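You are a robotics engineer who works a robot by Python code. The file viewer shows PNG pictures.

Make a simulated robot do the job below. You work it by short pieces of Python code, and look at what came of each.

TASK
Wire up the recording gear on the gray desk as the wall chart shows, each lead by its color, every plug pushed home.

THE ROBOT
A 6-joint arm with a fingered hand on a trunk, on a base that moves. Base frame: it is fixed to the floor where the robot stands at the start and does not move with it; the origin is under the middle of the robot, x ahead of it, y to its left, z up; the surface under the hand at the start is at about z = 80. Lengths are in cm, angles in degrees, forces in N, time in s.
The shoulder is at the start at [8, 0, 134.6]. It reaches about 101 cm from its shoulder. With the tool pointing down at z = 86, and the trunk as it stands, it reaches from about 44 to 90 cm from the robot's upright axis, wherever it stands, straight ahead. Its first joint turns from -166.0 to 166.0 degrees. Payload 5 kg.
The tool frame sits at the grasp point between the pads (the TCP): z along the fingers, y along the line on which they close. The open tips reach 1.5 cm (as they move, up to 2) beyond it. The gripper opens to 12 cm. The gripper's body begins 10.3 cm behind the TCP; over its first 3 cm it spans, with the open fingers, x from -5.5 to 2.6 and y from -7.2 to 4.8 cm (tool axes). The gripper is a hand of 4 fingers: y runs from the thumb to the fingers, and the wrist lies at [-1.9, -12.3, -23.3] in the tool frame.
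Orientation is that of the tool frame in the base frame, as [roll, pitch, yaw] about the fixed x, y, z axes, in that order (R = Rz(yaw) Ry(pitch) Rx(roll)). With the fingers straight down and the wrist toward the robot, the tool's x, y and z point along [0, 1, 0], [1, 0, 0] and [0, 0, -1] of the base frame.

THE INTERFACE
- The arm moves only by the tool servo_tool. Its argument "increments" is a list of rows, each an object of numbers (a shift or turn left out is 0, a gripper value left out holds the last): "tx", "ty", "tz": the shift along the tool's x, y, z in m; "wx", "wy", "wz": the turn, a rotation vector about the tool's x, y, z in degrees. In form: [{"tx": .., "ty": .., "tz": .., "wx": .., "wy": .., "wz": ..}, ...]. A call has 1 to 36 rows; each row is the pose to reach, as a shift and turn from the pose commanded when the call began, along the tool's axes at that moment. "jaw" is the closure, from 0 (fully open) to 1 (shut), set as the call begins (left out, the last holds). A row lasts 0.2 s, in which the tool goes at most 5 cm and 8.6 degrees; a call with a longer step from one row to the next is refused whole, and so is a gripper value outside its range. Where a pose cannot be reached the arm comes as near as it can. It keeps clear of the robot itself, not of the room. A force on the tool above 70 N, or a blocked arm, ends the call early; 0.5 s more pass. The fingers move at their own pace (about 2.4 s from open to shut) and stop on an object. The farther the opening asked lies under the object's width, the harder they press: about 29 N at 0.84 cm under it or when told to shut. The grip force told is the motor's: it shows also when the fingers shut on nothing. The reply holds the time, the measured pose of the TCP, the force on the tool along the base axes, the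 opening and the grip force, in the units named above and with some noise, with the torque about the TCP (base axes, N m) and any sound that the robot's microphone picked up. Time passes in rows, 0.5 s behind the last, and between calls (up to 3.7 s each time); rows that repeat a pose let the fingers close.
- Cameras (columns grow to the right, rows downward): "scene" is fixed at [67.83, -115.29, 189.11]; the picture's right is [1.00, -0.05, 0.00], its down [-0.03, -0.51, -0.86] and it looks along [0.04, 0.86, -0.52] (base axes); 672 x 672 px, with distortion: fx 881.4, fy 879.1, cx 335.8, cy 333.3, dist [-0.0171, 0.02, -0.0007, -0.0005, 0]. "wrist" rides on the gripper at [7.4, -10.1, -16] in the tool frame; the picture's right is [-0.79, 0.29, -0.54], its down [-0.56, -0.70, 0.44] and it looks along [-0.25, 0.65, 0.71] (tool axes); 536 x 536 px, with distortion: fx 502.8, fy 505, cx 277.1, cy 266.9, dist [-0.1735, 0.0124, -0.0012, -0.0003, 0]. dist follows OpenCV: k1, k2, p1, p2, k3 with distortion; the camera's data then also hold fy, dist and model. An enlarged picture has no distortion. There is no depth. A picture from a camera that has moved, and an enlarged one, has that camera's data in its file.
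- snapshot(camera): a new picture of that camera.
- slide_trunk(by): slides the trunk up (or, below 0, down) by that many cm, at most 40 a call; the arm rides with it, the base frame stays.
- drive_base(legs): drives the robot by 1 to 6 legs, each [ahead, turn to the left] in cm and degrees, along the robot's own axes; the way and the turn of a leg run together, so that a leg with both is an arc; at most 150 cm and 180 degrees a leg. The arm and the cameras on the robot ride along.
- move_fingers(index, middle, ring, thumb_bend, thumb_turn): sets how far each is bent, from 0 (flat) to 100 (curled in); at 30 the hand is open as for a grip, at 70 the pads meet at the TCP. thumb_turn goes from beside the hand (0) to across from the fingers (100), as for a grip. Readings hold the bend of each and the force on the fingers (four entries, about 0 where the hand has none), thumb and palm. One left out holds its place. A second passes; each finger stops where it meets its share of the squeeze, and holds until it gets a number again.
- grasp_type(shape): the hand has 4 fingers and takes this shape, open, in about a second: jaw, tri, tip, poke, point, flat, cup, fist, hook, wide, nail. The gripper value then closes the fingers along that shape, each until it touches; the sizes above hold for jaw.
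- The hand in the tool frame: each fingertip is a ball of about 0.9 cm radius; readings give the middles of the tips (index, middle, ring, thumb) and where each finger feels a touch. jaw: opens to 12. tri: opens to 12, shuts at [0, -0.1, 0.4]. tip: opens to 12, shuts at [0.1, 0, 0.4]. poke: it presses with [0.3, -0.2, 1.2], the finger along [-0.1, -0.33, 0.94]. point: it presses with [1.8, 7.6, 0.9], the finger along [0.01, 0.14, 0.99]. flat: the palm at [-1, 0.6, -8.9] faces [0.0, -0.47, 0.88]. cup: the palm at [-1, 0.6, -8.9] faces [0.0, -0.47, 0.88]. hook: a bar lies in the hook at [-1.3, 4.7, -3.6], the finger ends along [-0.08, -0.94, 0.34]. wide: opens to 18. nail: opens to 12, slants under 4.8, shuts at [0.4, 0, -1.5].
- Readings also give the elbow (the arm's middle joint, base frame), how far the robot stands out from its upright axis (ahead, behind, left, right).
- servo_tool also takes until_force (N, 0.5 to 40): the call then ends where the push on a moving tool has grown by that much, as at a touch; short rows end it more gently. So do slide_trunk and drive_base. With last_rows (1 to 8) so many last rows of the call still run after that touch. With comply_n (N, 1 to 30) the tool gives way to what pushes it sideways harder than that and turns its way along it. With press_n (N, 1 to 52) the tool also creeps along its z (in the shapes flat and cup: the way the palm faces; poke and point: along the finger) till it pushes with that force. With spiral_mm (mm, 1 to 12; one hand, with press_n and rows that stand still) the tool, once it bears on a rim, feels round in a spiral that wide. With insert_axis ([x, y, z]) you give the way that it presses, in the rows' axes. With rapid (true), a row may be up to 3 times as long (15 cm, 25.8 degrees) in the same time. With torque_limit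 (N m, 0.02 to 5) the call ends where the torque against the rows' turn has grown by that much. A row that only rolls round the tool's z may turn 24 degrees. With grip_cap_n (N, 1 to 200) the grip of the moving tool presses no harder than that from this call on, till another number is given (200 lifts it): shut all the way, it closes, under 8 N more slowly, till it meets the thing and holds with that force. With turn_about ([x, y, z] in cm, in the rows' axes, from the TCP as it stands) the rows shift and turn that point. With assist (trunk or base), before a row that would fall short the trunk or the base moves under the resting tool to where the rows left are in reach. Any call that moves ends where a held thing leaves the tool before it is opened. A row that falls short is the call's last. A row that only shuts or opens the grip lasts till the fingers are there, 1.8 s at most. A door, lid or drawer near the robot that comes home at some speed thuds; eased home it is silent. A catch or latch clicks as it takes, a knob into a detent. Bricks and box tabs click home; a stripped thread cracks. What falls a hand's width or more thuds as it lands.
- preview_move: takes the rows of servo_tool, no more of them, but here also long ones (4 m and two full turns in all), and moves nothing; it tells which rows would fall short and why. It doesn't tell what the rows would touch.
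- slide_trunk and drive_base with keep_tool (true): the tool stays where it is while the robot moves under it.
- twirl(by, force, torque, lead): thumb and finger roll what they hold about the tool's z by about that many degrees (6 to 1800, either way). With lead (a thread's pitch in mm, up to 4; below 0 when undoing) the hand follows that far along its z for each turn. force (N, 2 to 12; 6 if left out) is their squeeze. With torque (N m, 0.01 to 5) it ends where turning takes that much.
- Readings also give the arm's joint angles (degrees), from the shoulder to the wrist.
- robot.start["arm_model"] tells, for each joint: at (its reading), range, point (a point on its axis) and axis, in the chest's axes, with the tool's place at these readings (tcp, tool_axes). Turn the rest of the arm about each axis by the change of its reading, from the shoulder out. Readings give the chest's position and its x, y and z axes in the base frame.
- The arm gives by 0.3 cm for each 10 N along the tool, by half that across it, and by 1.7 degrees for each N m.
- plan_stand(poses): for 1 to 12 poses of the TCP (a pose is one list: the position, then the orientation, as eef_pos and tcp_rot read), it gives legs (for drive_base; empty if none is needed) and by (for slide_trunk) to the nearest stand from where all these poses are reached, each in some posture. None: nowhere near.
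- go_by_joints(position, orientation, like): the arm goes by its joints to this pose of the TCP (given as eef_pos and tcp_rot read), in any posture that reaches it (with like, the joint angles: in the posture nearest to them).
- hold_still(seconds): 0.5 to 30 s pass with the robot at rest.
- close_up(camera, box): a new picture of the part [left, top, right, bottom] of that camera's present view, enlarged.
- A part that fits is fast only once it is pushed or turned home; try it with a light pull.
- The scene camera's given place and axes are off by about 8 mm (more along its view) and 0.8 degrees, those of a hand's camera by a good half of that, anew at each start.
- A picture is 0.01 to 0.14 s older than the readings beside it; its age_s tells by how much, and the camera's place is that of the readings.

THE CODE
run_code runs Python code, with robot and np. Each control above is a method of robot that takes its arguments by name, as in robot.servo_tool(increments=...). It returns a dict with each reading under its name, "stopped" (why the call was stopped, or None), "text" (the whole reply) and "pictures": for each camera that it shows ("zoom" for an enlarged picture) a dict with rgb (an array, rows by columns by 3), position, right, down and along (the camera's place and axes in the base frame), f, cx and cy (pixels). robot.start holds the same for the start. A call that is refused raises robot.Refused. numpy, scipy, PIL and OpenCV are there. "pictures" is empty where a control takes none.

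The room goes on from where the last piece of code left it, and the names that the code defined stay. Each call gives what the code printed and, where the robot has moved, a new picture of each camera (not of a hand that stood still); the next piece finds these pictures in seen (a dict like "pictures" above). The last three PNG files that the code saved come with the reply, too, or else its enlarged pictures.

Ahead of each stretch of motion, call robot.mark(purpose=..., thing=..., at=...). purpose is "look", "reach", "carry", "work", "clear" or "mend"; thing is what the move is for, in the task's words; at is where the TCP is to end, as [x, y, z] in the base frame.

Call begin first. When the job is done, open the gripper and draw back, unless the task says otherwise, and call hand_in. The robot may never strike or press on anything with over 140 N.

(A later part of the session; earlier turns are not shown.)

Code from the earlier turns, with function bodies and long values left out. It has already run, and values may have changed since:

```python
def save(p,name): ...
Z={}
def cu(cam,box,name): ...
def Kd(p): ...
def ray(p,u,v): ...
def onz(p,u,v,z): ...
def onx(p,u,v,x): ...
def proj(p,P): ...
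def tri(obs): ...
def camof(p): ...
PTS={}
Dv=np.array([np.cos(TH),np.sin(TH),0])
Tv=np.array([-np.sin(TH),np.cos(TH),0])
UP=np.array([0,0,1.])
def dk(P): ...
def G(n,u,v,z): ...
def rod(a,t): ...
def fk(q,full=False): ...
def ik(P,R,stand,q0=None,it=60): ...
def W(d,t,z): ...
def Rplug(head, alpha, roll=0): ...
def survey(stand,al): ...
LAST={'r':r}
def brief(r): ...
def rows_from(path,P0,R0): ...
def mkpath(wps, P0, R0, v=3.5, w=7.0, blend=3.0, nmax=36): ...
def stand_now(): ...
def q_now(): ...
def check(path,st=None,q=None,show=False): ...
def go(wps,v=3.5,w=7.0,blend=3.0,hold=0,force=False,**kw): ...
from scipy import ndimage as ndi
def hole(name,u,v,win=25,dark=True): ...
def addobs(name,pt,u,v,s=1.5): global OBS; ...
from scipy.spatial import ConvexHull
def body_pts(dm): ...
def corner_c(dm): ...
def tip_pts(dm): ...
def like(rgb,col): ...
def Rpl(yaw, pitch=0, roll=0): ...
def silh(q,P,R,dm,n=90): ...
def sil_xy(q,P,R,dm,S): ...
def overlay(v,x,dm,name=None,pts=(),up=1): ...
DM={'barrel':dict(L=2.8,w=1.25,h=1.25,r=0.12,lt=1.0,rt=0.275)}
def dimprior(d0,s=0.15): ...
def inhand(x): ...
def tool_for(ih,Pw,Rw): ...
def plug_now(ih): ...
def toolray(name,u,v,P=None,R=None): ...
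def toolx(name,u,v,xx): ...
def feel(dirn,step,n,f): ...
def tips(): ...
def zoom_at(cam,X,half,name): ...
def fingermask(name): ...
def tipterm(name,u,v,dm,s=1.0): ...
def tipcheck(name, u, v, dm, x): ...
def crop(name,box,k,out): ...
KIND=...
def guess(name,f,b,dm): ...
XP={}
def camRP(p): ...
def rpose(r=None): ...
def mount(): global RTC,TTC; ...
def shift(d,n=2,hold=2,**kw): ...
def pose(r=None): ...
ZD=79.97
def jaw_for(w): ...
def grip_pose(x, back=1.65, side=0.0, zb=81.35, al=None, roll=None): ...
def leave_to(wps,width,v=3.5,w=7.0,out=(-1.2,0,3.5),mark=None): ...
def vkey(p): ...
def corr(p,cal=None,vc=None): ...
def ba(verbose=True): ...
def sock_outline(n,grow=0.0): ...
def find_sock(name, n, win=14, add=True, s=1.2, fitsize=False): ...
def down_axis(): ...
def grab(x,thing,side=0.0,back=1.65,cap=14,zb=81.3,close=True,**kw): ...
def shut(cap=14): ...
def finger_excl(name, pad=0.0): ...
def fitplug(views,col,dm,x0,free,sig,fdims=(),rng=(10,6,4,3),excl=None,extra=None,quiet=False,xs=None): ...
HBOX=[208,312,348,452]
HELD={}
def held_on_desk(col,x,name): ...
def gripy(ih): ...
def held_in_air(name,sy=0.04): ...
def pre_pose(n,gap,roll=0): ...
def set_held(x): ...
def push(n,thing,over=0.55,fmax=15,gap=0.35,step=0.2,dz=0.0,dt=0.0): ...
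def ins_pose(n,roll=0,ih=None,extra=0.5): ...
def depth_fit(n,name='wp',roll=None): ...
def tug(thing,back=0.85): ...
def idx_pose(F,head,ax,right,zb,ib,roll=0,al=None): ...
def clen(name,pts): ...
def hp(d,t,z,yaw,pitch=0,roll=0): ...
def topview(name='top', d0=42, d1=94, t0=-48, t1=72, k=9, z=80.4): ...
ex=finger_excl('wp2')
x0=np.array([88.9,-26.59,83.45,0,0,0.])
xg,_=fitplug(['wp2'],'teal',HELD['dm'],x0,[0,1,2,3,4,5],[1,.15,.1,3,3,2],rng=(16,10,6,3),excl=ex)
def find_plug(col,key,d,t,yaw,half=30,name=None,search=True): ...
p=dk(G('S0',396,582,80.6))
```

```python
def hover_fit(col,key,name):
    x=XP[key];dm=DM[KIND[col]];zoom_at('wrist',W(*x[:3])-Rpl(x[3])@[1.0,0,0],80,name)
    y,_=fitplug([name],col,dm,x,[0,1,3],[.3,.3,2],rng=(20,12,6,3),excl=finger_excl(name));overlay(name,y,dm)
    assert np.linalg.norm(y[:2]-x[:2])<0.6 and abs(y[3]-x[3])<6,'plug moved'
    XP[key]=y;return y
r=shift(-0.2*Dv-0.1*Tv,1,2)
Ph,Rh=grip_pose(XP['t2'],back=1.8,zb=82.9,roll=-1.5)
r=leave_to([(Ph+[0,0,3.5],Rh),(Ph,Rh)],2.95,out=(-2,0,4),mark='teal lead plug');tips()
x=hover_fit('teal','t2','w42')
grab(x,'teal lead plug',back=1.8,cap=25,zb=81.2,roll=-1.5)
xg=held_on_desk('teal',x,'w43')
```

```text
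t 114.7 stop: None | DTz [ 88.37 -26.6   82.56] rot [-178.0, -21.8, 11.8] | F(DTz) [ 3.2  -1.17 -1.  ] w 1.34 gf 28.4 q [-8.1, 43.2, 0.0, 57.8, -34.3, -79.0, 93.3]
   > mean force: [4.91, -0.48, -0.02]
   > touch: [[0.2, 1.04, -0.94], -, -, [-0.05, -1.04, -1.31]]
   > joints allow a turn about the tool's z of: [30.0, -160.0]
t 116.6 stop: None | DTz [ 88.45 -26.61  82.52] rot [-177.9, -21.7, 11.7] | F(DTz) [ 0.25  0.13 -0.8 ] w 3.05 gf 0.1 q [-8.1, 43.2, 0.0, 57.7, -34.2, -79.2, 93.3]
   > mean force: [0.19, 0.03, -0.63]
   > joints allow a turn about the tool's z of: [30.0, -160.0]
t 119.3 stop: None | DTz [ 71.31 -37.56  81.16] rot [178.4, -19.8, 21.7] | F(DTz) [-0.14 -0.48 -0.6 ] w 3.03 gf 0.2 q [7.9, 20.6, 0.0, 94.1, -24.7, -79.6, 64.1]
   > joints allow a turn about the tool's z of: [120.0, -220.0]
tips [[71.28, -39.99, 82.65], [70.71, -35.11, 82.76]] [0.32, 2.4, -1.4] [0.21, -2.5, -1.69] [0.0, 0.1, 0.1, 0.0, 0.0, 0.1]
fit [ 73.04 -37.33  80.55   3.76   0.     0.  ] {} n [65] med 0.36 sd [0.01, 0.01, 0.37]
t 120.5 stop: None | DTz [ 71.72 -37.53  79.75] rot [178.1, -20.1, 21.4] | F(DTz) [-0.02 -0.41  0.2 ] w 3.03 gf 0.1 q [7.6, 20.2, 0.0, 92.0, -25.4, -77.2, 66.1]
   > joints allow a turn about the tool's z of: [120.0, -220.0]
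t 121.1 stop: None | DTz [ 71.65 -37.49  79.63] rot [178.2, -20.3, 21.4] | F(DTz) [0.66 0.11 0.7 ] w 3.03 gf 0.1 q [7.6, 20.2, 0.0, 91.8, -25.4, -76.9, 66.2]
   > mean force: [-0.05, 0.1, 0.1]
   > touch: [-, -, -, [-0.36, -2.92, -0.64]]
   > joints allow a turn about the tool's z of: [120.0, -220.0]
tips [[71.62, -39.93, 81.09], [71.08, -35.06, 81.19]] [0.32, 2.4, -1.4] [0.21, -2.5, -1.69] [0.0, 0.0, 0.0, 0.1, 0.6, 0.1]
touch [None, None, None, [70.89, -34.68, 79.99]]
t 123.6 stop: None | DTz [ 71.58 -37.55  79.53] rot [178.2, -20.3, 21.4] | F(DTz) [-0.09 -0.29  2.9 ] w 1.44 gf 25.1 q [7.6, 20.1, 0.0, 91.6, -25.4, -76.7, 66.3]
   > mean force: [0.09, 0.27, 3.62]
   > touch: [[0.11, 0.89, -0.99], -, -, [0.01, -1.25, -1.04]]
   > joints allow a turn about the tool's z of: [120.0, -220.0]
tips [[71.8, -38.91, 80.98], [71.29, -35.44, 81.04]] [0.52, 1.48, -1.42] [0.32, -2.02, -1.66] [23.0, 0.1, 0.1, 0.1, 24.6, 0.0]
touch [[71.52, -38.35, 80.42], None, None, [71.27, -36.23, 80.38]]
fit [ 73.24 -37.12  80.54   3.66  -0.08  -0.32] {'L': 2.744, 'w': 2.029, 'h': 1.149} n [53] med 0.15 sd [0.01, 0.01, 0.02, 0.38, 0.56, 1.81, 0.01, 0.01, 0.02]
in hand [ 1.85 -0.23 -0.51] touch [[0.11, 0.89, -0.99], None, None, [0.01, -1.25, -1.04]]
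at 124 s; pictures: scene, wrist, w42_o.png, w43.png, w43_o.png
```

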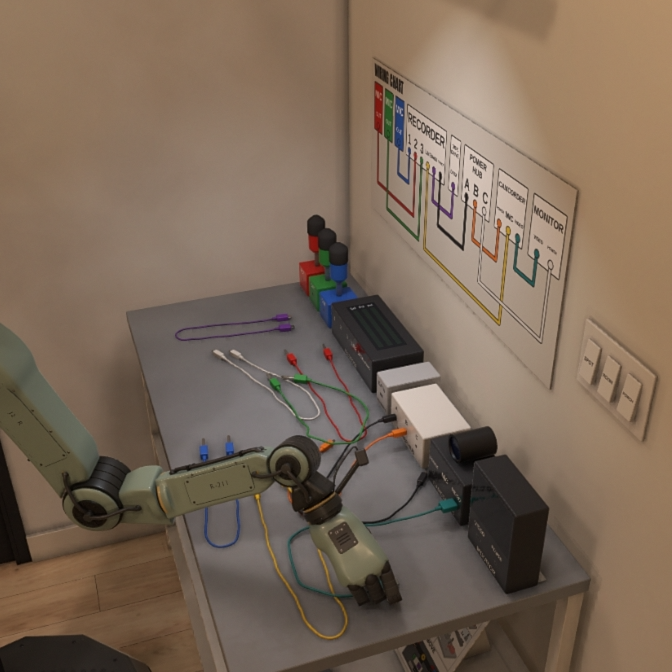

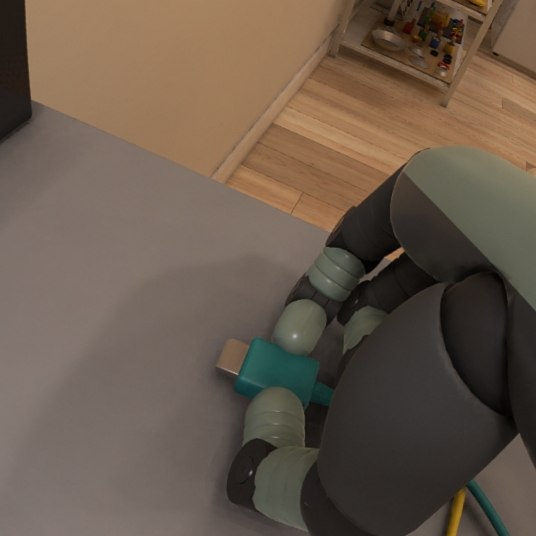

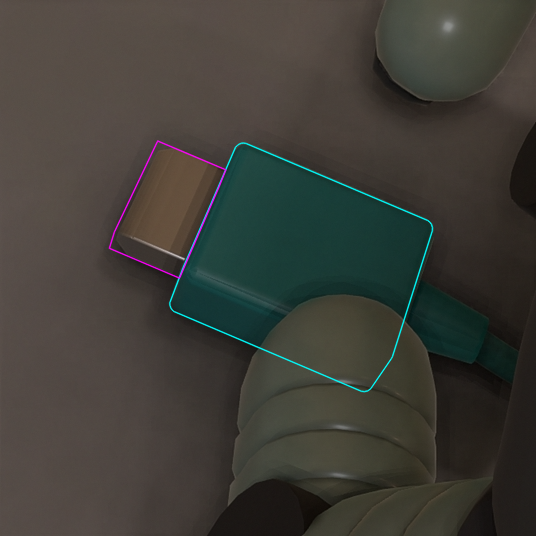

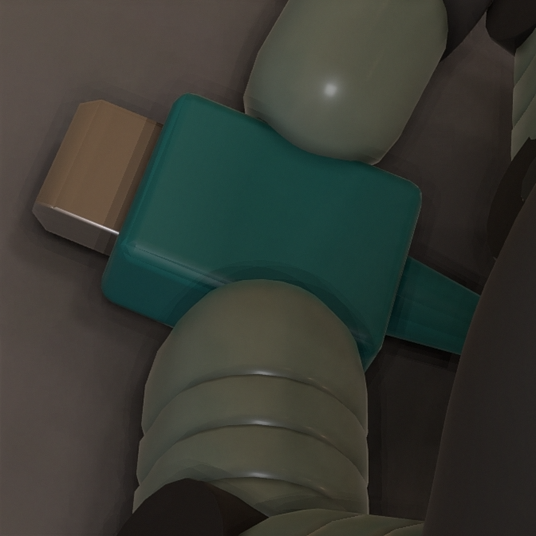

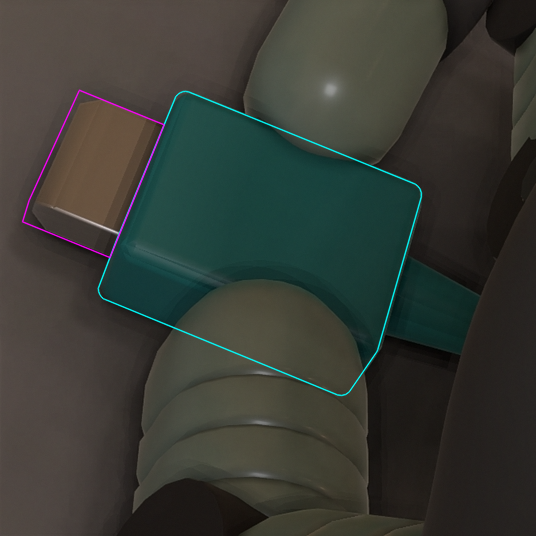

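```python
def carry_short(n,thing,roll=0,via=(),lift=4.5,v=2.5,gap=1.3,tag='a'):
    Pt,Rt=pre_pose(n,gap,roll);P0,R0=pose()
    robot.mark(purpose='carry',thing=thing,at=[float(a) for a in Pt])
    go([(P0+[0,0,lift],R0)]+list(via)+[(Pt-2.5*Dv+[0,0,1.2],Rt),(Pt,Rt)],v=v,w=7.5,blend=2,hold=1);tips()
    xg=held_in_air('air_'+n+tag);zoom_at('scene',PTS[n]-1.2*Dv,28,'sc_'+n+tag);overlay('sc_'+n+tag,xg,HELD['dm'],pts=[PTS[n]]);print('socket',dk(PTS[n]));return xg
xg=carry_short('MV','teal lead plug to monitor VIDEO')
```

```text
t 126.0 stop: None | DTz [ 85.45 -35.71  82.17] rot [178.9, -20.1, 17.5] | F(DTz) [ 0.04  0.82 -0.2 ] w 1.4 gf 24.7 q [0.3, 40.7, 0.0, 61.4, -31.8, -73.6, 80.5]
   > touch: [[0.18, 0.85, -1.0], -, -, [-0.02, -1.21, -1.22]]
   > joints allow a turn about the tool's z of: [40.0, -140.0]
tips [[85.4, -37.17, 83.65], [85.11, -33.66, 83.74]] [0.52, 1.48, -1.42] [0.32, -2.02, -1.66] [22.1, 0.0, 0.0, 0.0, 22.1, 0.0]
touch [[85.22, -36.55, 83.13], None, None, [84.95, -34.48, 83.22]]
fit [ 86.87 -35.48  83.21   0.23  -0.99   1.53] {} n [44] med 0.32 sd [0.01, 0.03, 0.04, 0.43, 0.69, 2.32]
expected [ 86.95 -35.46  83.22   0.04  -0.32   0.19]
socket [ 89.27 -35.51  83.45]
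at 126 s; pictures: scene, wrist, air_MVa_o.png, sc_MVa.png, sc_MVa_o.png
```

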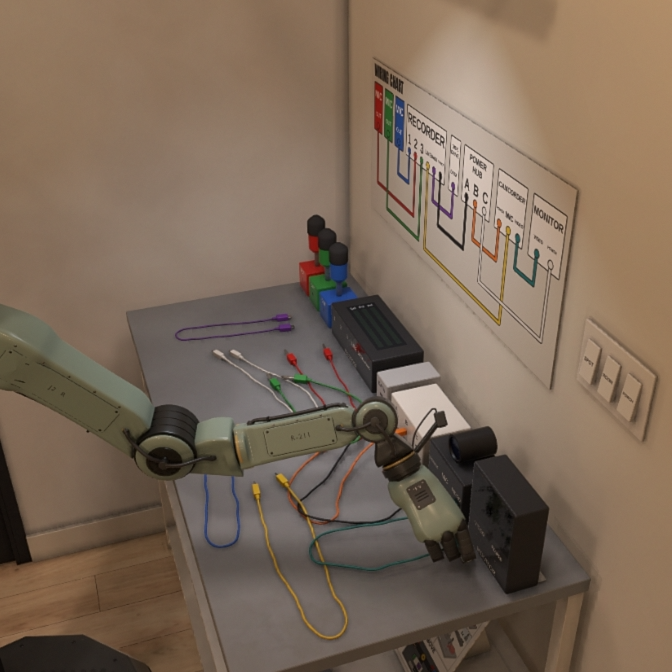

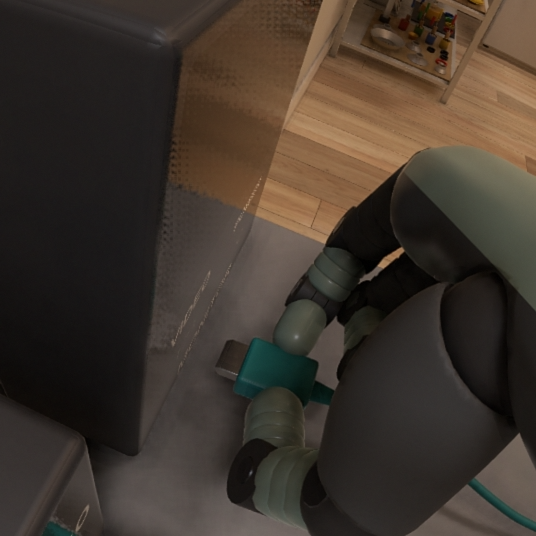

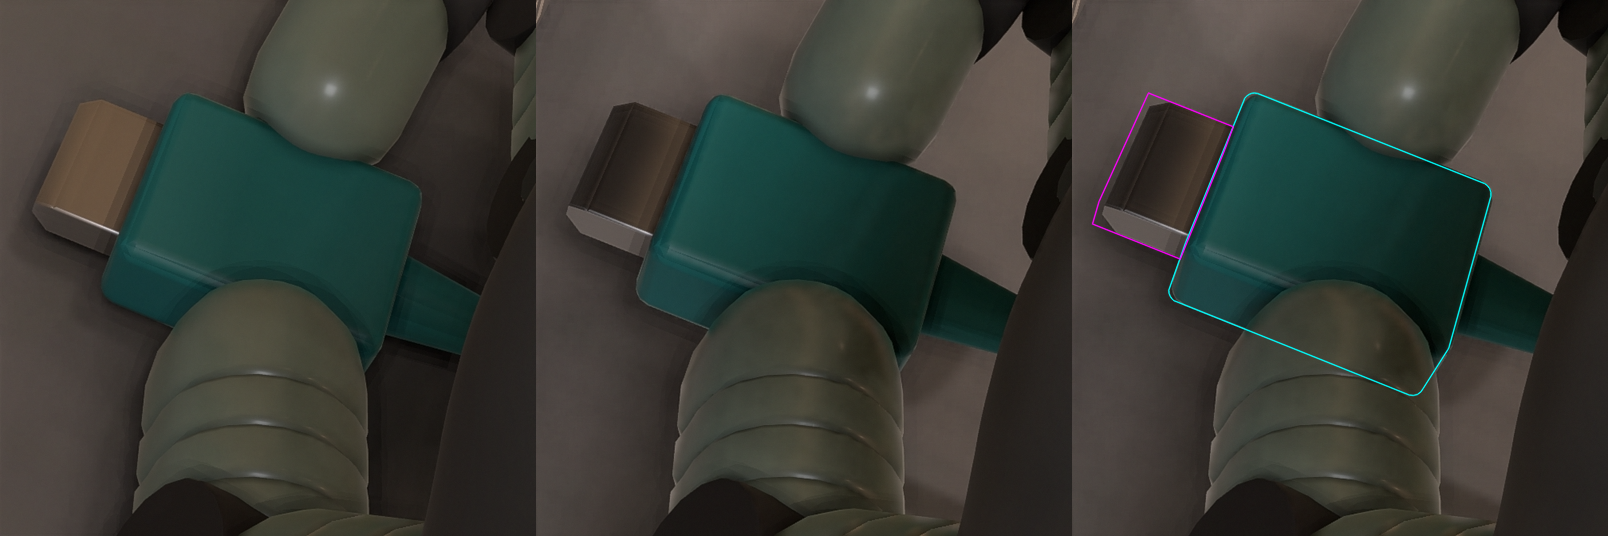

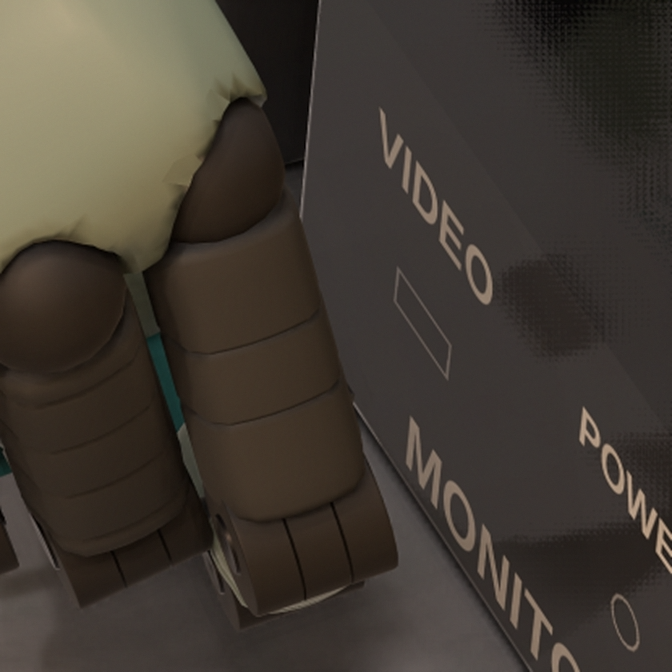

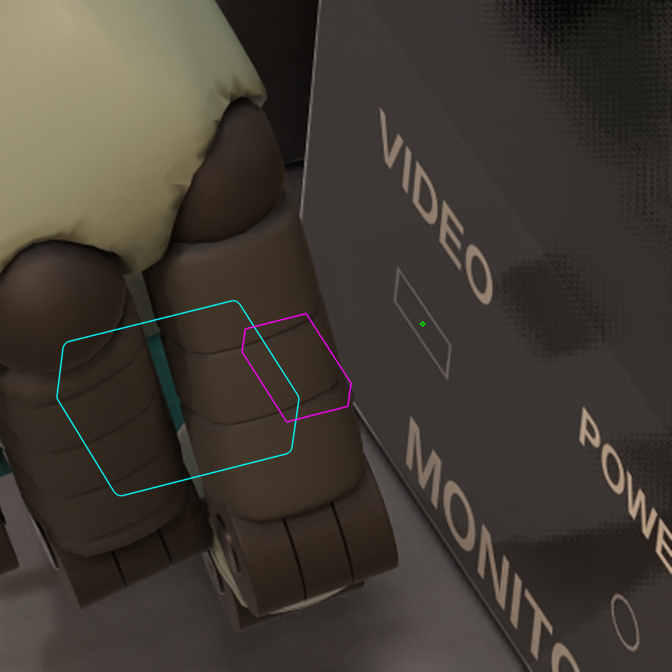

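```python
set_held([86.9,-35.47,83.22,0.15,-0.6,0.2])
r=push('MV','push teal plug into monitor VIDEO',over=0.9,fmax=24)
```

```text
t 129.7 stop: None | DTz [ 88.02 -35.88  82.4 ] rot [178.6, -20.8, 17.3] | F(DTz) [-15.27   4.09   0.9 ] w 1.4 gf 25.0 q [-0.4, 45.8, 0.0, 51.5, -33.2, -69.6, 84.3]
   > touch: [[0.08, 0.77, -0.81], -, -, [-0.32, -1.24, -1.25]]
   > joints allow a turn about the tool's z of: [20.0, -120.0]
   > heard: snap
tips [[88.02, -37.32, 83.88], [87.43, -33.91, 83.97]] [0.52, 1.48, -1.42] [0.02, -1.92, -1.78] [21.6, 0.0, 0.0, 0.0, 26.1, 0.0]
touch [[87.83, -36.62, 83.14], None, None, [87.3, -34.61, 83.36]]
plug if rigid [ 89.54 -35.63  83.47  -0.13   0.08  -0.02] socket [ 89.27 -35.51  83.45]
at 130 s; pictures: scene, wrist, wp.png
```

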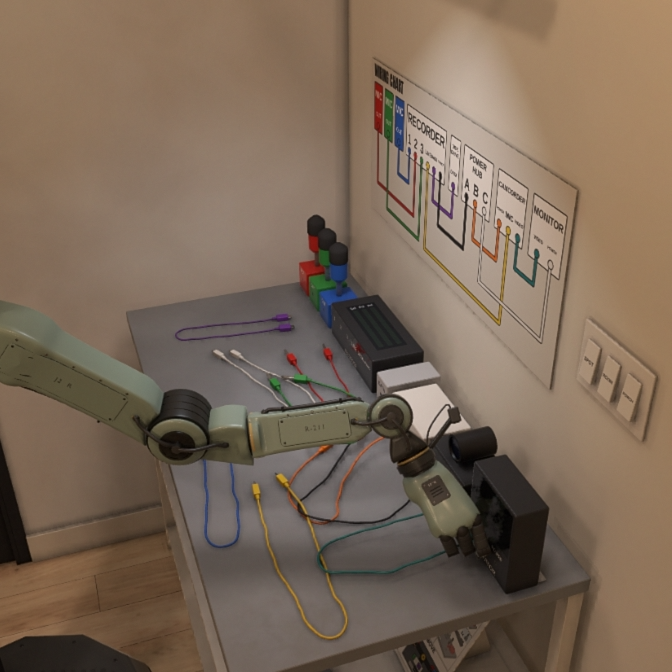

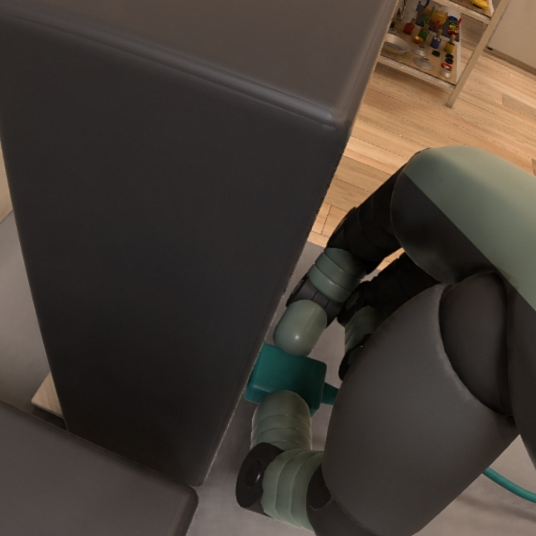

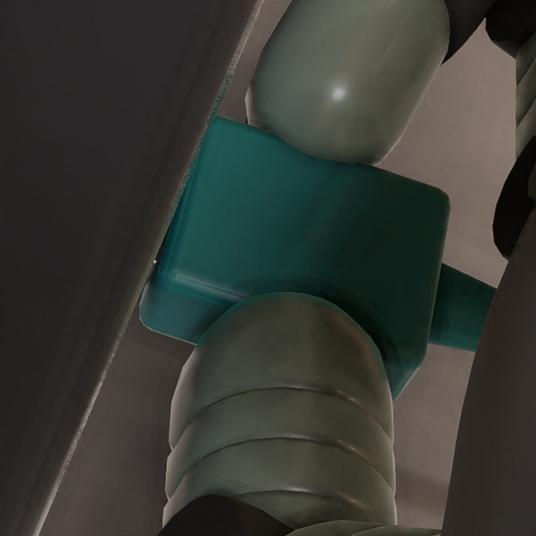

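```python
r=tug('the teal plug',0.85);tips()
x=find_plug('yellow','y2',62.8,-5.5,105)
x=find_plug('yellow','y1',57.96,-7.1,83,half=45)
print(Rpl(x[3]).T@(W(*XP['y2'][:3])-W(*x[:3])))
topview()
```

```text
t 131.1 stop: None | DTz [ 87.94 -35.73  82.44] rot [178.6, -20.8, 17.4] | F(DTz) [1.55 2.35 0.1 ] w 1.44 gf 15.3 q [-0.4, 44.9, 0.0, 53.6, -32.9, -70.3, 83.6]
   > mean force: [0.36, 1.43, 0.41]
   > touch: [[0.28, 0.9, -1.27], -, -, [0.13, -1.22, -1.48]]
   > joints allow a turn about the tool's z of: [30.0, -130.0]
tips [[87.95, -37.23, 84.02], [87.48, -33.8, 84.18]] [0.52, 1.48, -1.42] [0.18, -1.95, -1.81] [11.2, 0.0, 0.0, 0.0, 13.0, 0.0]
touch [[87.78, -36.66, 83.78], None, None, [87.56, -34.53, 83.88]]
fit [ 62.83  -6.01  80.55 103.77   0.     0.  ] {} n [75] med 0.6 sd [0.01, 0.01, 0.48]
fit [58.   -7.16 80.55 83.08  0.    0.  ] {} n [78] med 0.26 sd [0.01, 0.02, 0.47]
[ 1.73 -4.66  0.  ]
at 131 s; pictures: scene, wrist, s_y1.png, s_y1_o.png, top.png
```

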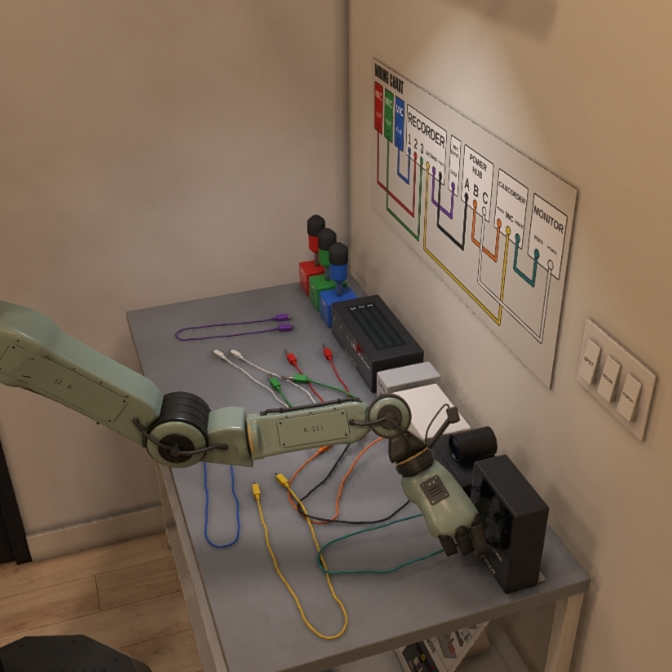

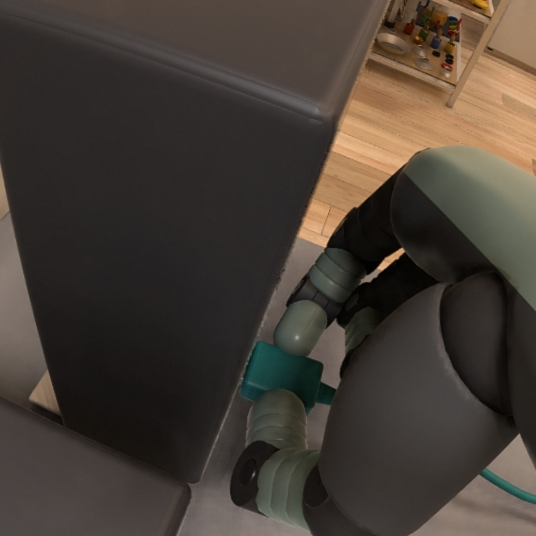

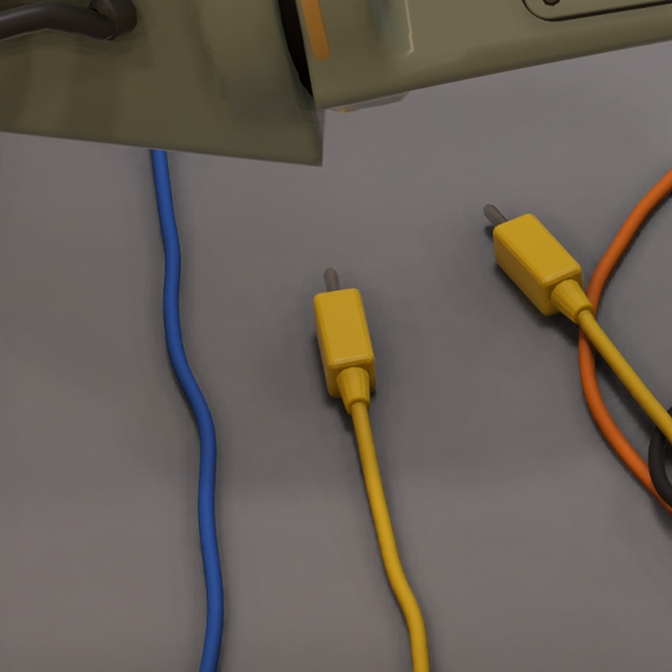

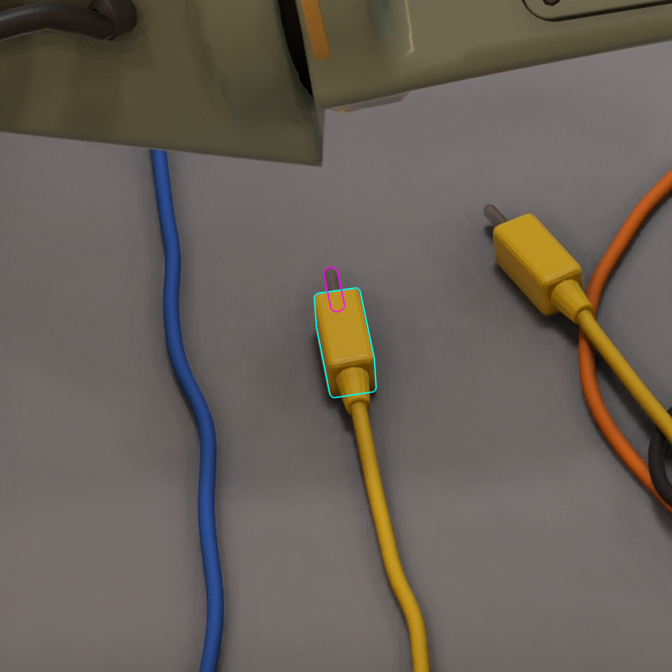

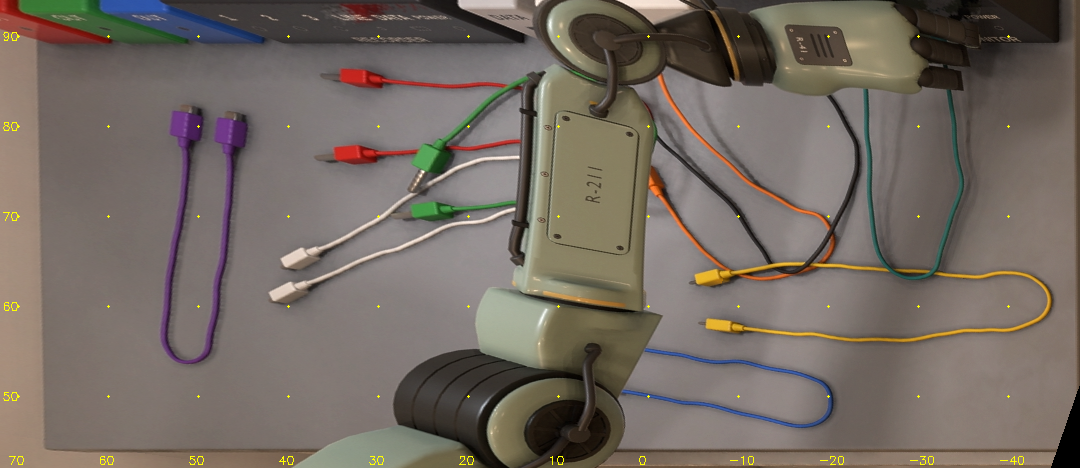

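```python
cu('wrist',HBOX,'wp');x0=np.array([*dk(PTS['MV']),0,0,0.])
xg,_=fitplug(['wp'],'teal',HELD['dm'],x0,[0,1,2,3,4],[1,.1,.05,4,2],rng=(16,10,6,3),excl=finger_excl('wp'));overlay('wp',xg,HELD['dm'],pts=[PTS['MV']]);print(x0)
zoom_at('scene',PTS['CV']-1.5*Dv,28,'s36')
```

```text
fit [ 89.21 -35.6   83.48   2.24  -0.09   0.  ] {} n [48] med 0.28 sd [0.01, 0.02, 0.03, 0.45, 0.69]
[ 89.27 -35.51  83.45   0.     0.     0.  ]
at 131 s; pictures: wp.png, wp_o.png, s36.png
```

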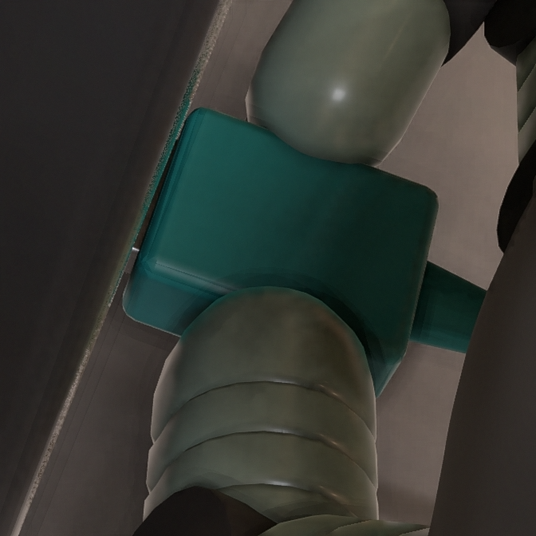

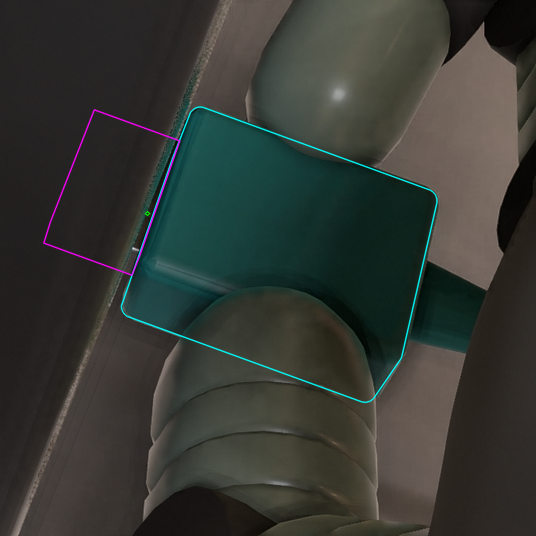

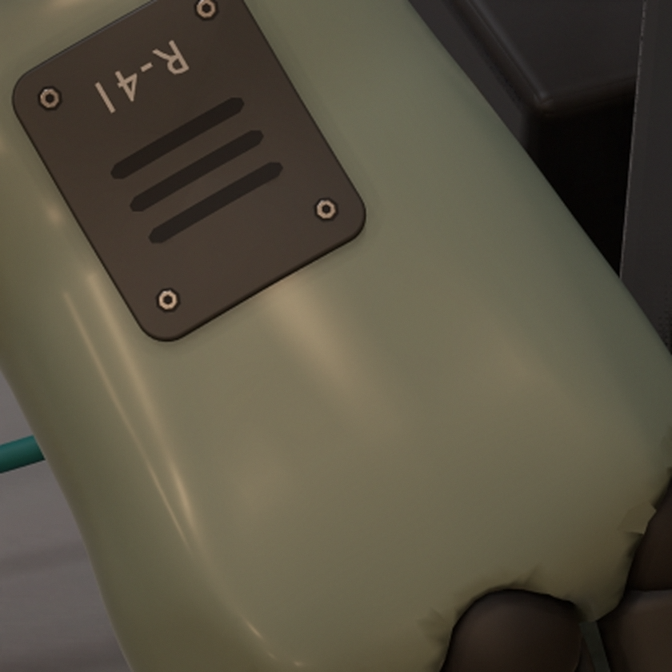

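```python
robot.mark(purpose='work',thing='press teal plug fully home',at=[float(a) for a in pose()[0]+0.2*Dv])
P0,R0=pose();pv=PTS['MV'];Q=rod(UP,np.radians(-2));P1=pv+Q@(P0-pv)+0.06*Tv
path=[(P1,Q@R0)]*2+[(P1+Dv*0.22*k,Q@R0) for k in range(1,6)]
r=brief(robot.servo_tool(increments=rows_from(path,P0,R0),jaw=1.0,grip_cap_n=27));tips()
r=tug('the teal plug',1.2);tips()
cu('wrist',HBOX,'wp')
xg,_=fitplug(['wp'],'teal',HELD['dm'],x0,[0,1,2,3,4],[1,.1,.05,4,2],rng=(16,10,6,3),excl=finger_excl('wp'));overlay('wp',xg,HELD['dm'],pts=[PTS['MV']])
```

```text
t 132.9 stop: None | DTz [ 88.3  -35.66  82.42] rot [178.5, -20.7, 15.0] | F(DTz) [-13.67   1.1    2.2 ] w 1.4 gf 27.1 q [-1.0, 47.1, 0.0, 49.1, -34.7, -70.3, 87.5]
   > touch: [[-0.03, 0.91, -0.9], -, -, [-0.39, -1.26, -1.23]]
   > joints allow a turn about the tool's z of: [20.0, -130.0]
tips [[88.25, -37.26, 84.06], [87.74, -33.82, 83.93]] [0.48, 1.56, -1.45] [-0.15, -1.86, -1.64] [24.8, 0.0, 0.0, 0.0, 26.6, 0.0]
touch [[88.0, -36.62, 83.35], None, None, [87.63, -34.43, 83.48]]
t 134.1 stop: None | DTz [ 88.13 -35.71  82.39] rot [178.7, -20.8, 15.5] | F(DTz) [ 7.1  -1.73 -0.8 ] w 1.4 gf 26.9 q [-0.9, 45.5, 0.0, 52.4, -34.1, -71.2, 86.1]
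   > mean force: [6.71, 0.38, -0.59]
   > touch: [[0.32, 0.91, -1.0], -, -, [0.0, -1.16, -1.2]]
   > joints allow a turn about the tool's z of: [20.0, -130.0]
tips [[88.09, -37.19, 83.94], [87.73, -33.7, 83.93]] [0.59, 1.5, -1.45] [0.18, -1.98, -1.68] [22.8, 0.0, 0.1, 0.0, 21.3, 0.0]
touch [[88.02, -36.61, 83.41], None, None, [87.71, -34.53, 83.44]]
fit [ 89.19 -35.54  83.45  -0.47   0.12   0.  ] {} n [30] med 0.28 sd [0.01, 0.03, 0.04, 0.64, 1.03]
at 134 s; pictures: scene, wrist, wp.png, wp_o.png
```

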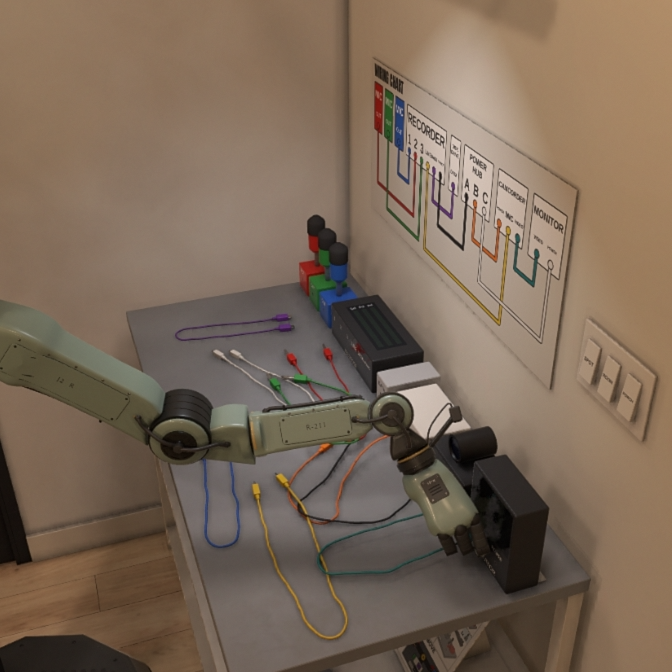

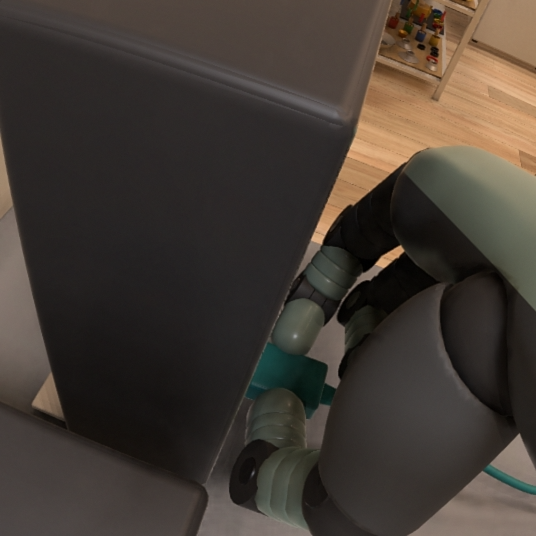

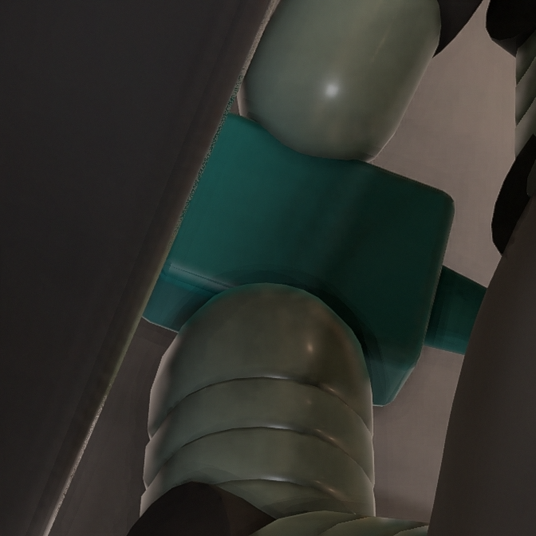

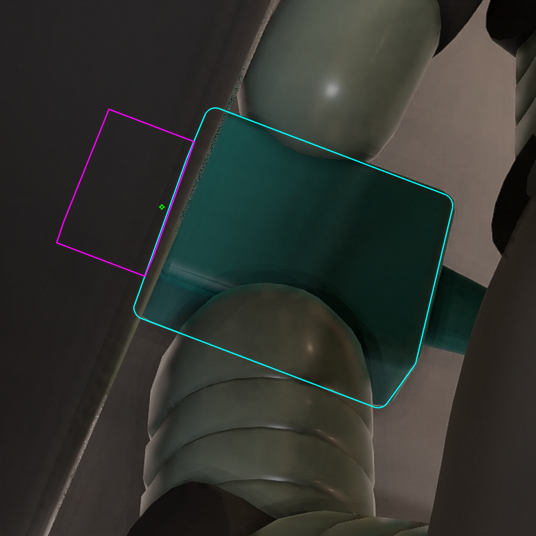

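```python
def tug(thing,back=None,pull=3.0):
    f=np.array(LAST['r']['ft_force']);fd=-(f@Dv);lat=f+fd*Dv
    if back is None:back=0.054*(fd+pull)
    robot.mark(purpose='work',thing='light pull on '+thing,at=[float(a) for a in pose()[0]-0.2*Dv])
    return shift(-back*Dv+0.02*lat,3,2)
Ph,Rh=grip_pose(XP['y1'],back=1.75,zb=82.9,roll=0)
r=leave_to([(Ph+[0,0,5],Rh),(Ph,Rh)],2.95,out=(-3,0,4.5),mark='yellow lead plug',v=4,w=8)
```

```text
t 137.1 stop: None | DTz [ 87.95 -35.57  82.43] rot [178.7, -20.8, 15.5] | F(DTz) [ 0.08 -0.44  0.8 ] w 3.01 gf 0.0 q [-0.9, 45.6, 0.0, 52.2, -34.1, -71.2, 86.2]
   > mean force: [1.21, -0.25, -0.21]
   > joints allow a turn about the tool's z of: [20.0, -130.0]
t 140.8 stop: None | DTz [57.69 -8.7  81.21] rot [179.9, -19.7, 99.9] | F(DTz) [ 0.57 -0.17  0.  ] w 3.02 gf 0.0 q [5.6, -3.5, 0.0, 126.4, 24.8, -88.8, -1.6]
   > joints allow a turn about the tool's z of: [60.0, -80.0]
at 141 s; pictures: scene, wrist
```

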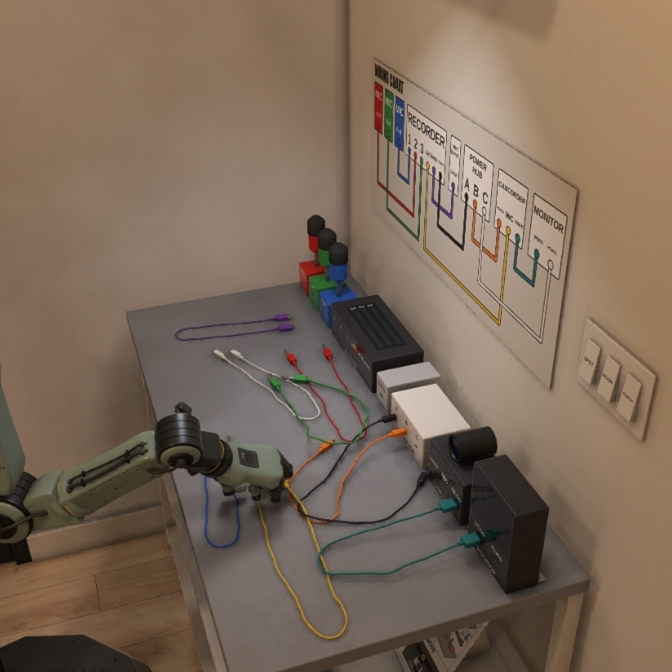

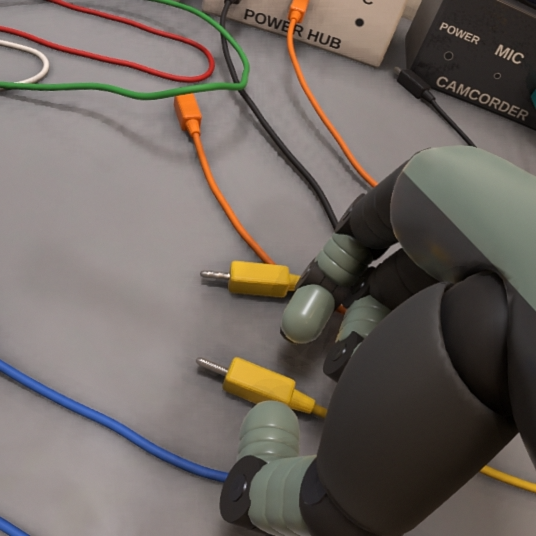

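```python
def grab(x,thing,side=0.0,back=1.75,cap=22,zb=81.2,close=True,width=None,**kw):
    Pg,Rg=grip_pose(x,back,side,zb,**kw)
    robot.mark(purpose='reach',thing=thing,at=[float(a) for a in Pg])
    P0,R0=pose();Pm=Pg.copy();Pm[2]=max(Pg[2]+0.7*(P0[2]-Pg[2]),Pg[2])
    r=go([(Pm,Rg),(Pg,Rg)],v=0.7,blend=0.4,until_force=4,**({'jaw':jaw_for(width)} if width else {}))
    if close:
        tips();shut(cap)
    else:
        r=brief(robot.servo_tool(increments=[dict(tx=0)]*2,press_n=3,insert_axis=down_axis()));tips()
x=hover_fit('yellow','y1','w44')
grab(x,'yellow lead plug',width=2.1,roll=0,close=False)
shut(22)
xg=held_on_desk('yellow',x,'w45')
```

```text
fit [57.98 -7.16 80.55 83.86  0.    0.  ] {} n [37] med 0.37 sd [0.03, 0.3, 0.59]
t 142.2 stop: None | DTz [58.02 -8.62 79.65] rot [179.8, -20.1, 100.8] | F(DTz) [ 0.16 -0.15 -0.1 ] w 2.13 gf 0.0 q [6.2, -4.0, 0.0, 124.0, 25.9, -86.6, -3.8]
   > joints allow a turn about the tool's z of: [70.0, -80.0]
t 143.0 stop: None | DTz [57.88 -8.73 79.65] rot [179.8, -20.1, 100.8] | F(DTz) [0.27 0.55 0.1 ] w 2.13 gf 0.1 q [6.2, -4.1, 0.0, 123.7, 25.9, -86.3, -4.0]
   > mean force: [-0.2, -0.11, -0.01]
   > joints allow a turn about the tool's z of: [70.0, -80.0]
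tips [[59.85, -9.17, 81.13], [55.86, -8.81, 81.19]] [0.34, 2.0, -1.54] [0.31, -2.0, -1.64] [0.0, 0.1, 0.1, 0.1, 0.0, 0.1]
t 145.3 stop: None | DTz [57.91 -8.59 79.45] rot [179.7, -20.1, 100.7] | F(DTz) [-0.71 -0.62  2.7 ] w 0.72 gf 22.1 q [6.2, -4.2, 0.0, 123.6, 25.9, -86.1, -4.1]
   > mean force: [-0.04, -0.34, 3.74]
   > touch: [[0.2, 0.53, -0.98], -, -, [0.13, -0.72, -1.28]]
   > joints allow a turn about the tool's z of: [70.0, -80.0]
tips [[58.88, -8.86, 81.04], [56.33, -8.89, 81.19]] [0.53, 1.06, -1.54] [0.3, -1.48, -1.79] [16.9, 0.0, 0.1, 0.0, 17.3, 0.0]
touch [[58.35, -8.92, 80.4], None, None, [57.08, -8.95, 80.66]]
fit [57.68 -7.22 80.55 91.52 -0.05  0.13] {'L': 2.75, 'w': 1.152, 'h': 1.151} n [16] med 0.13 sd [0.02, 0.06, 0.02, 1.65, 0.7, 1.78, 0.05, 0.02, 0.02]
in hand [ 1.77 -0.32 -0.56] touch [[0.2, 0.53, -0.98], None, None, [0.13, -0.72, -1.28]]
at 145 s; pictures: scene, wrist, w44_o.png, w45.png, w45_o.png
```

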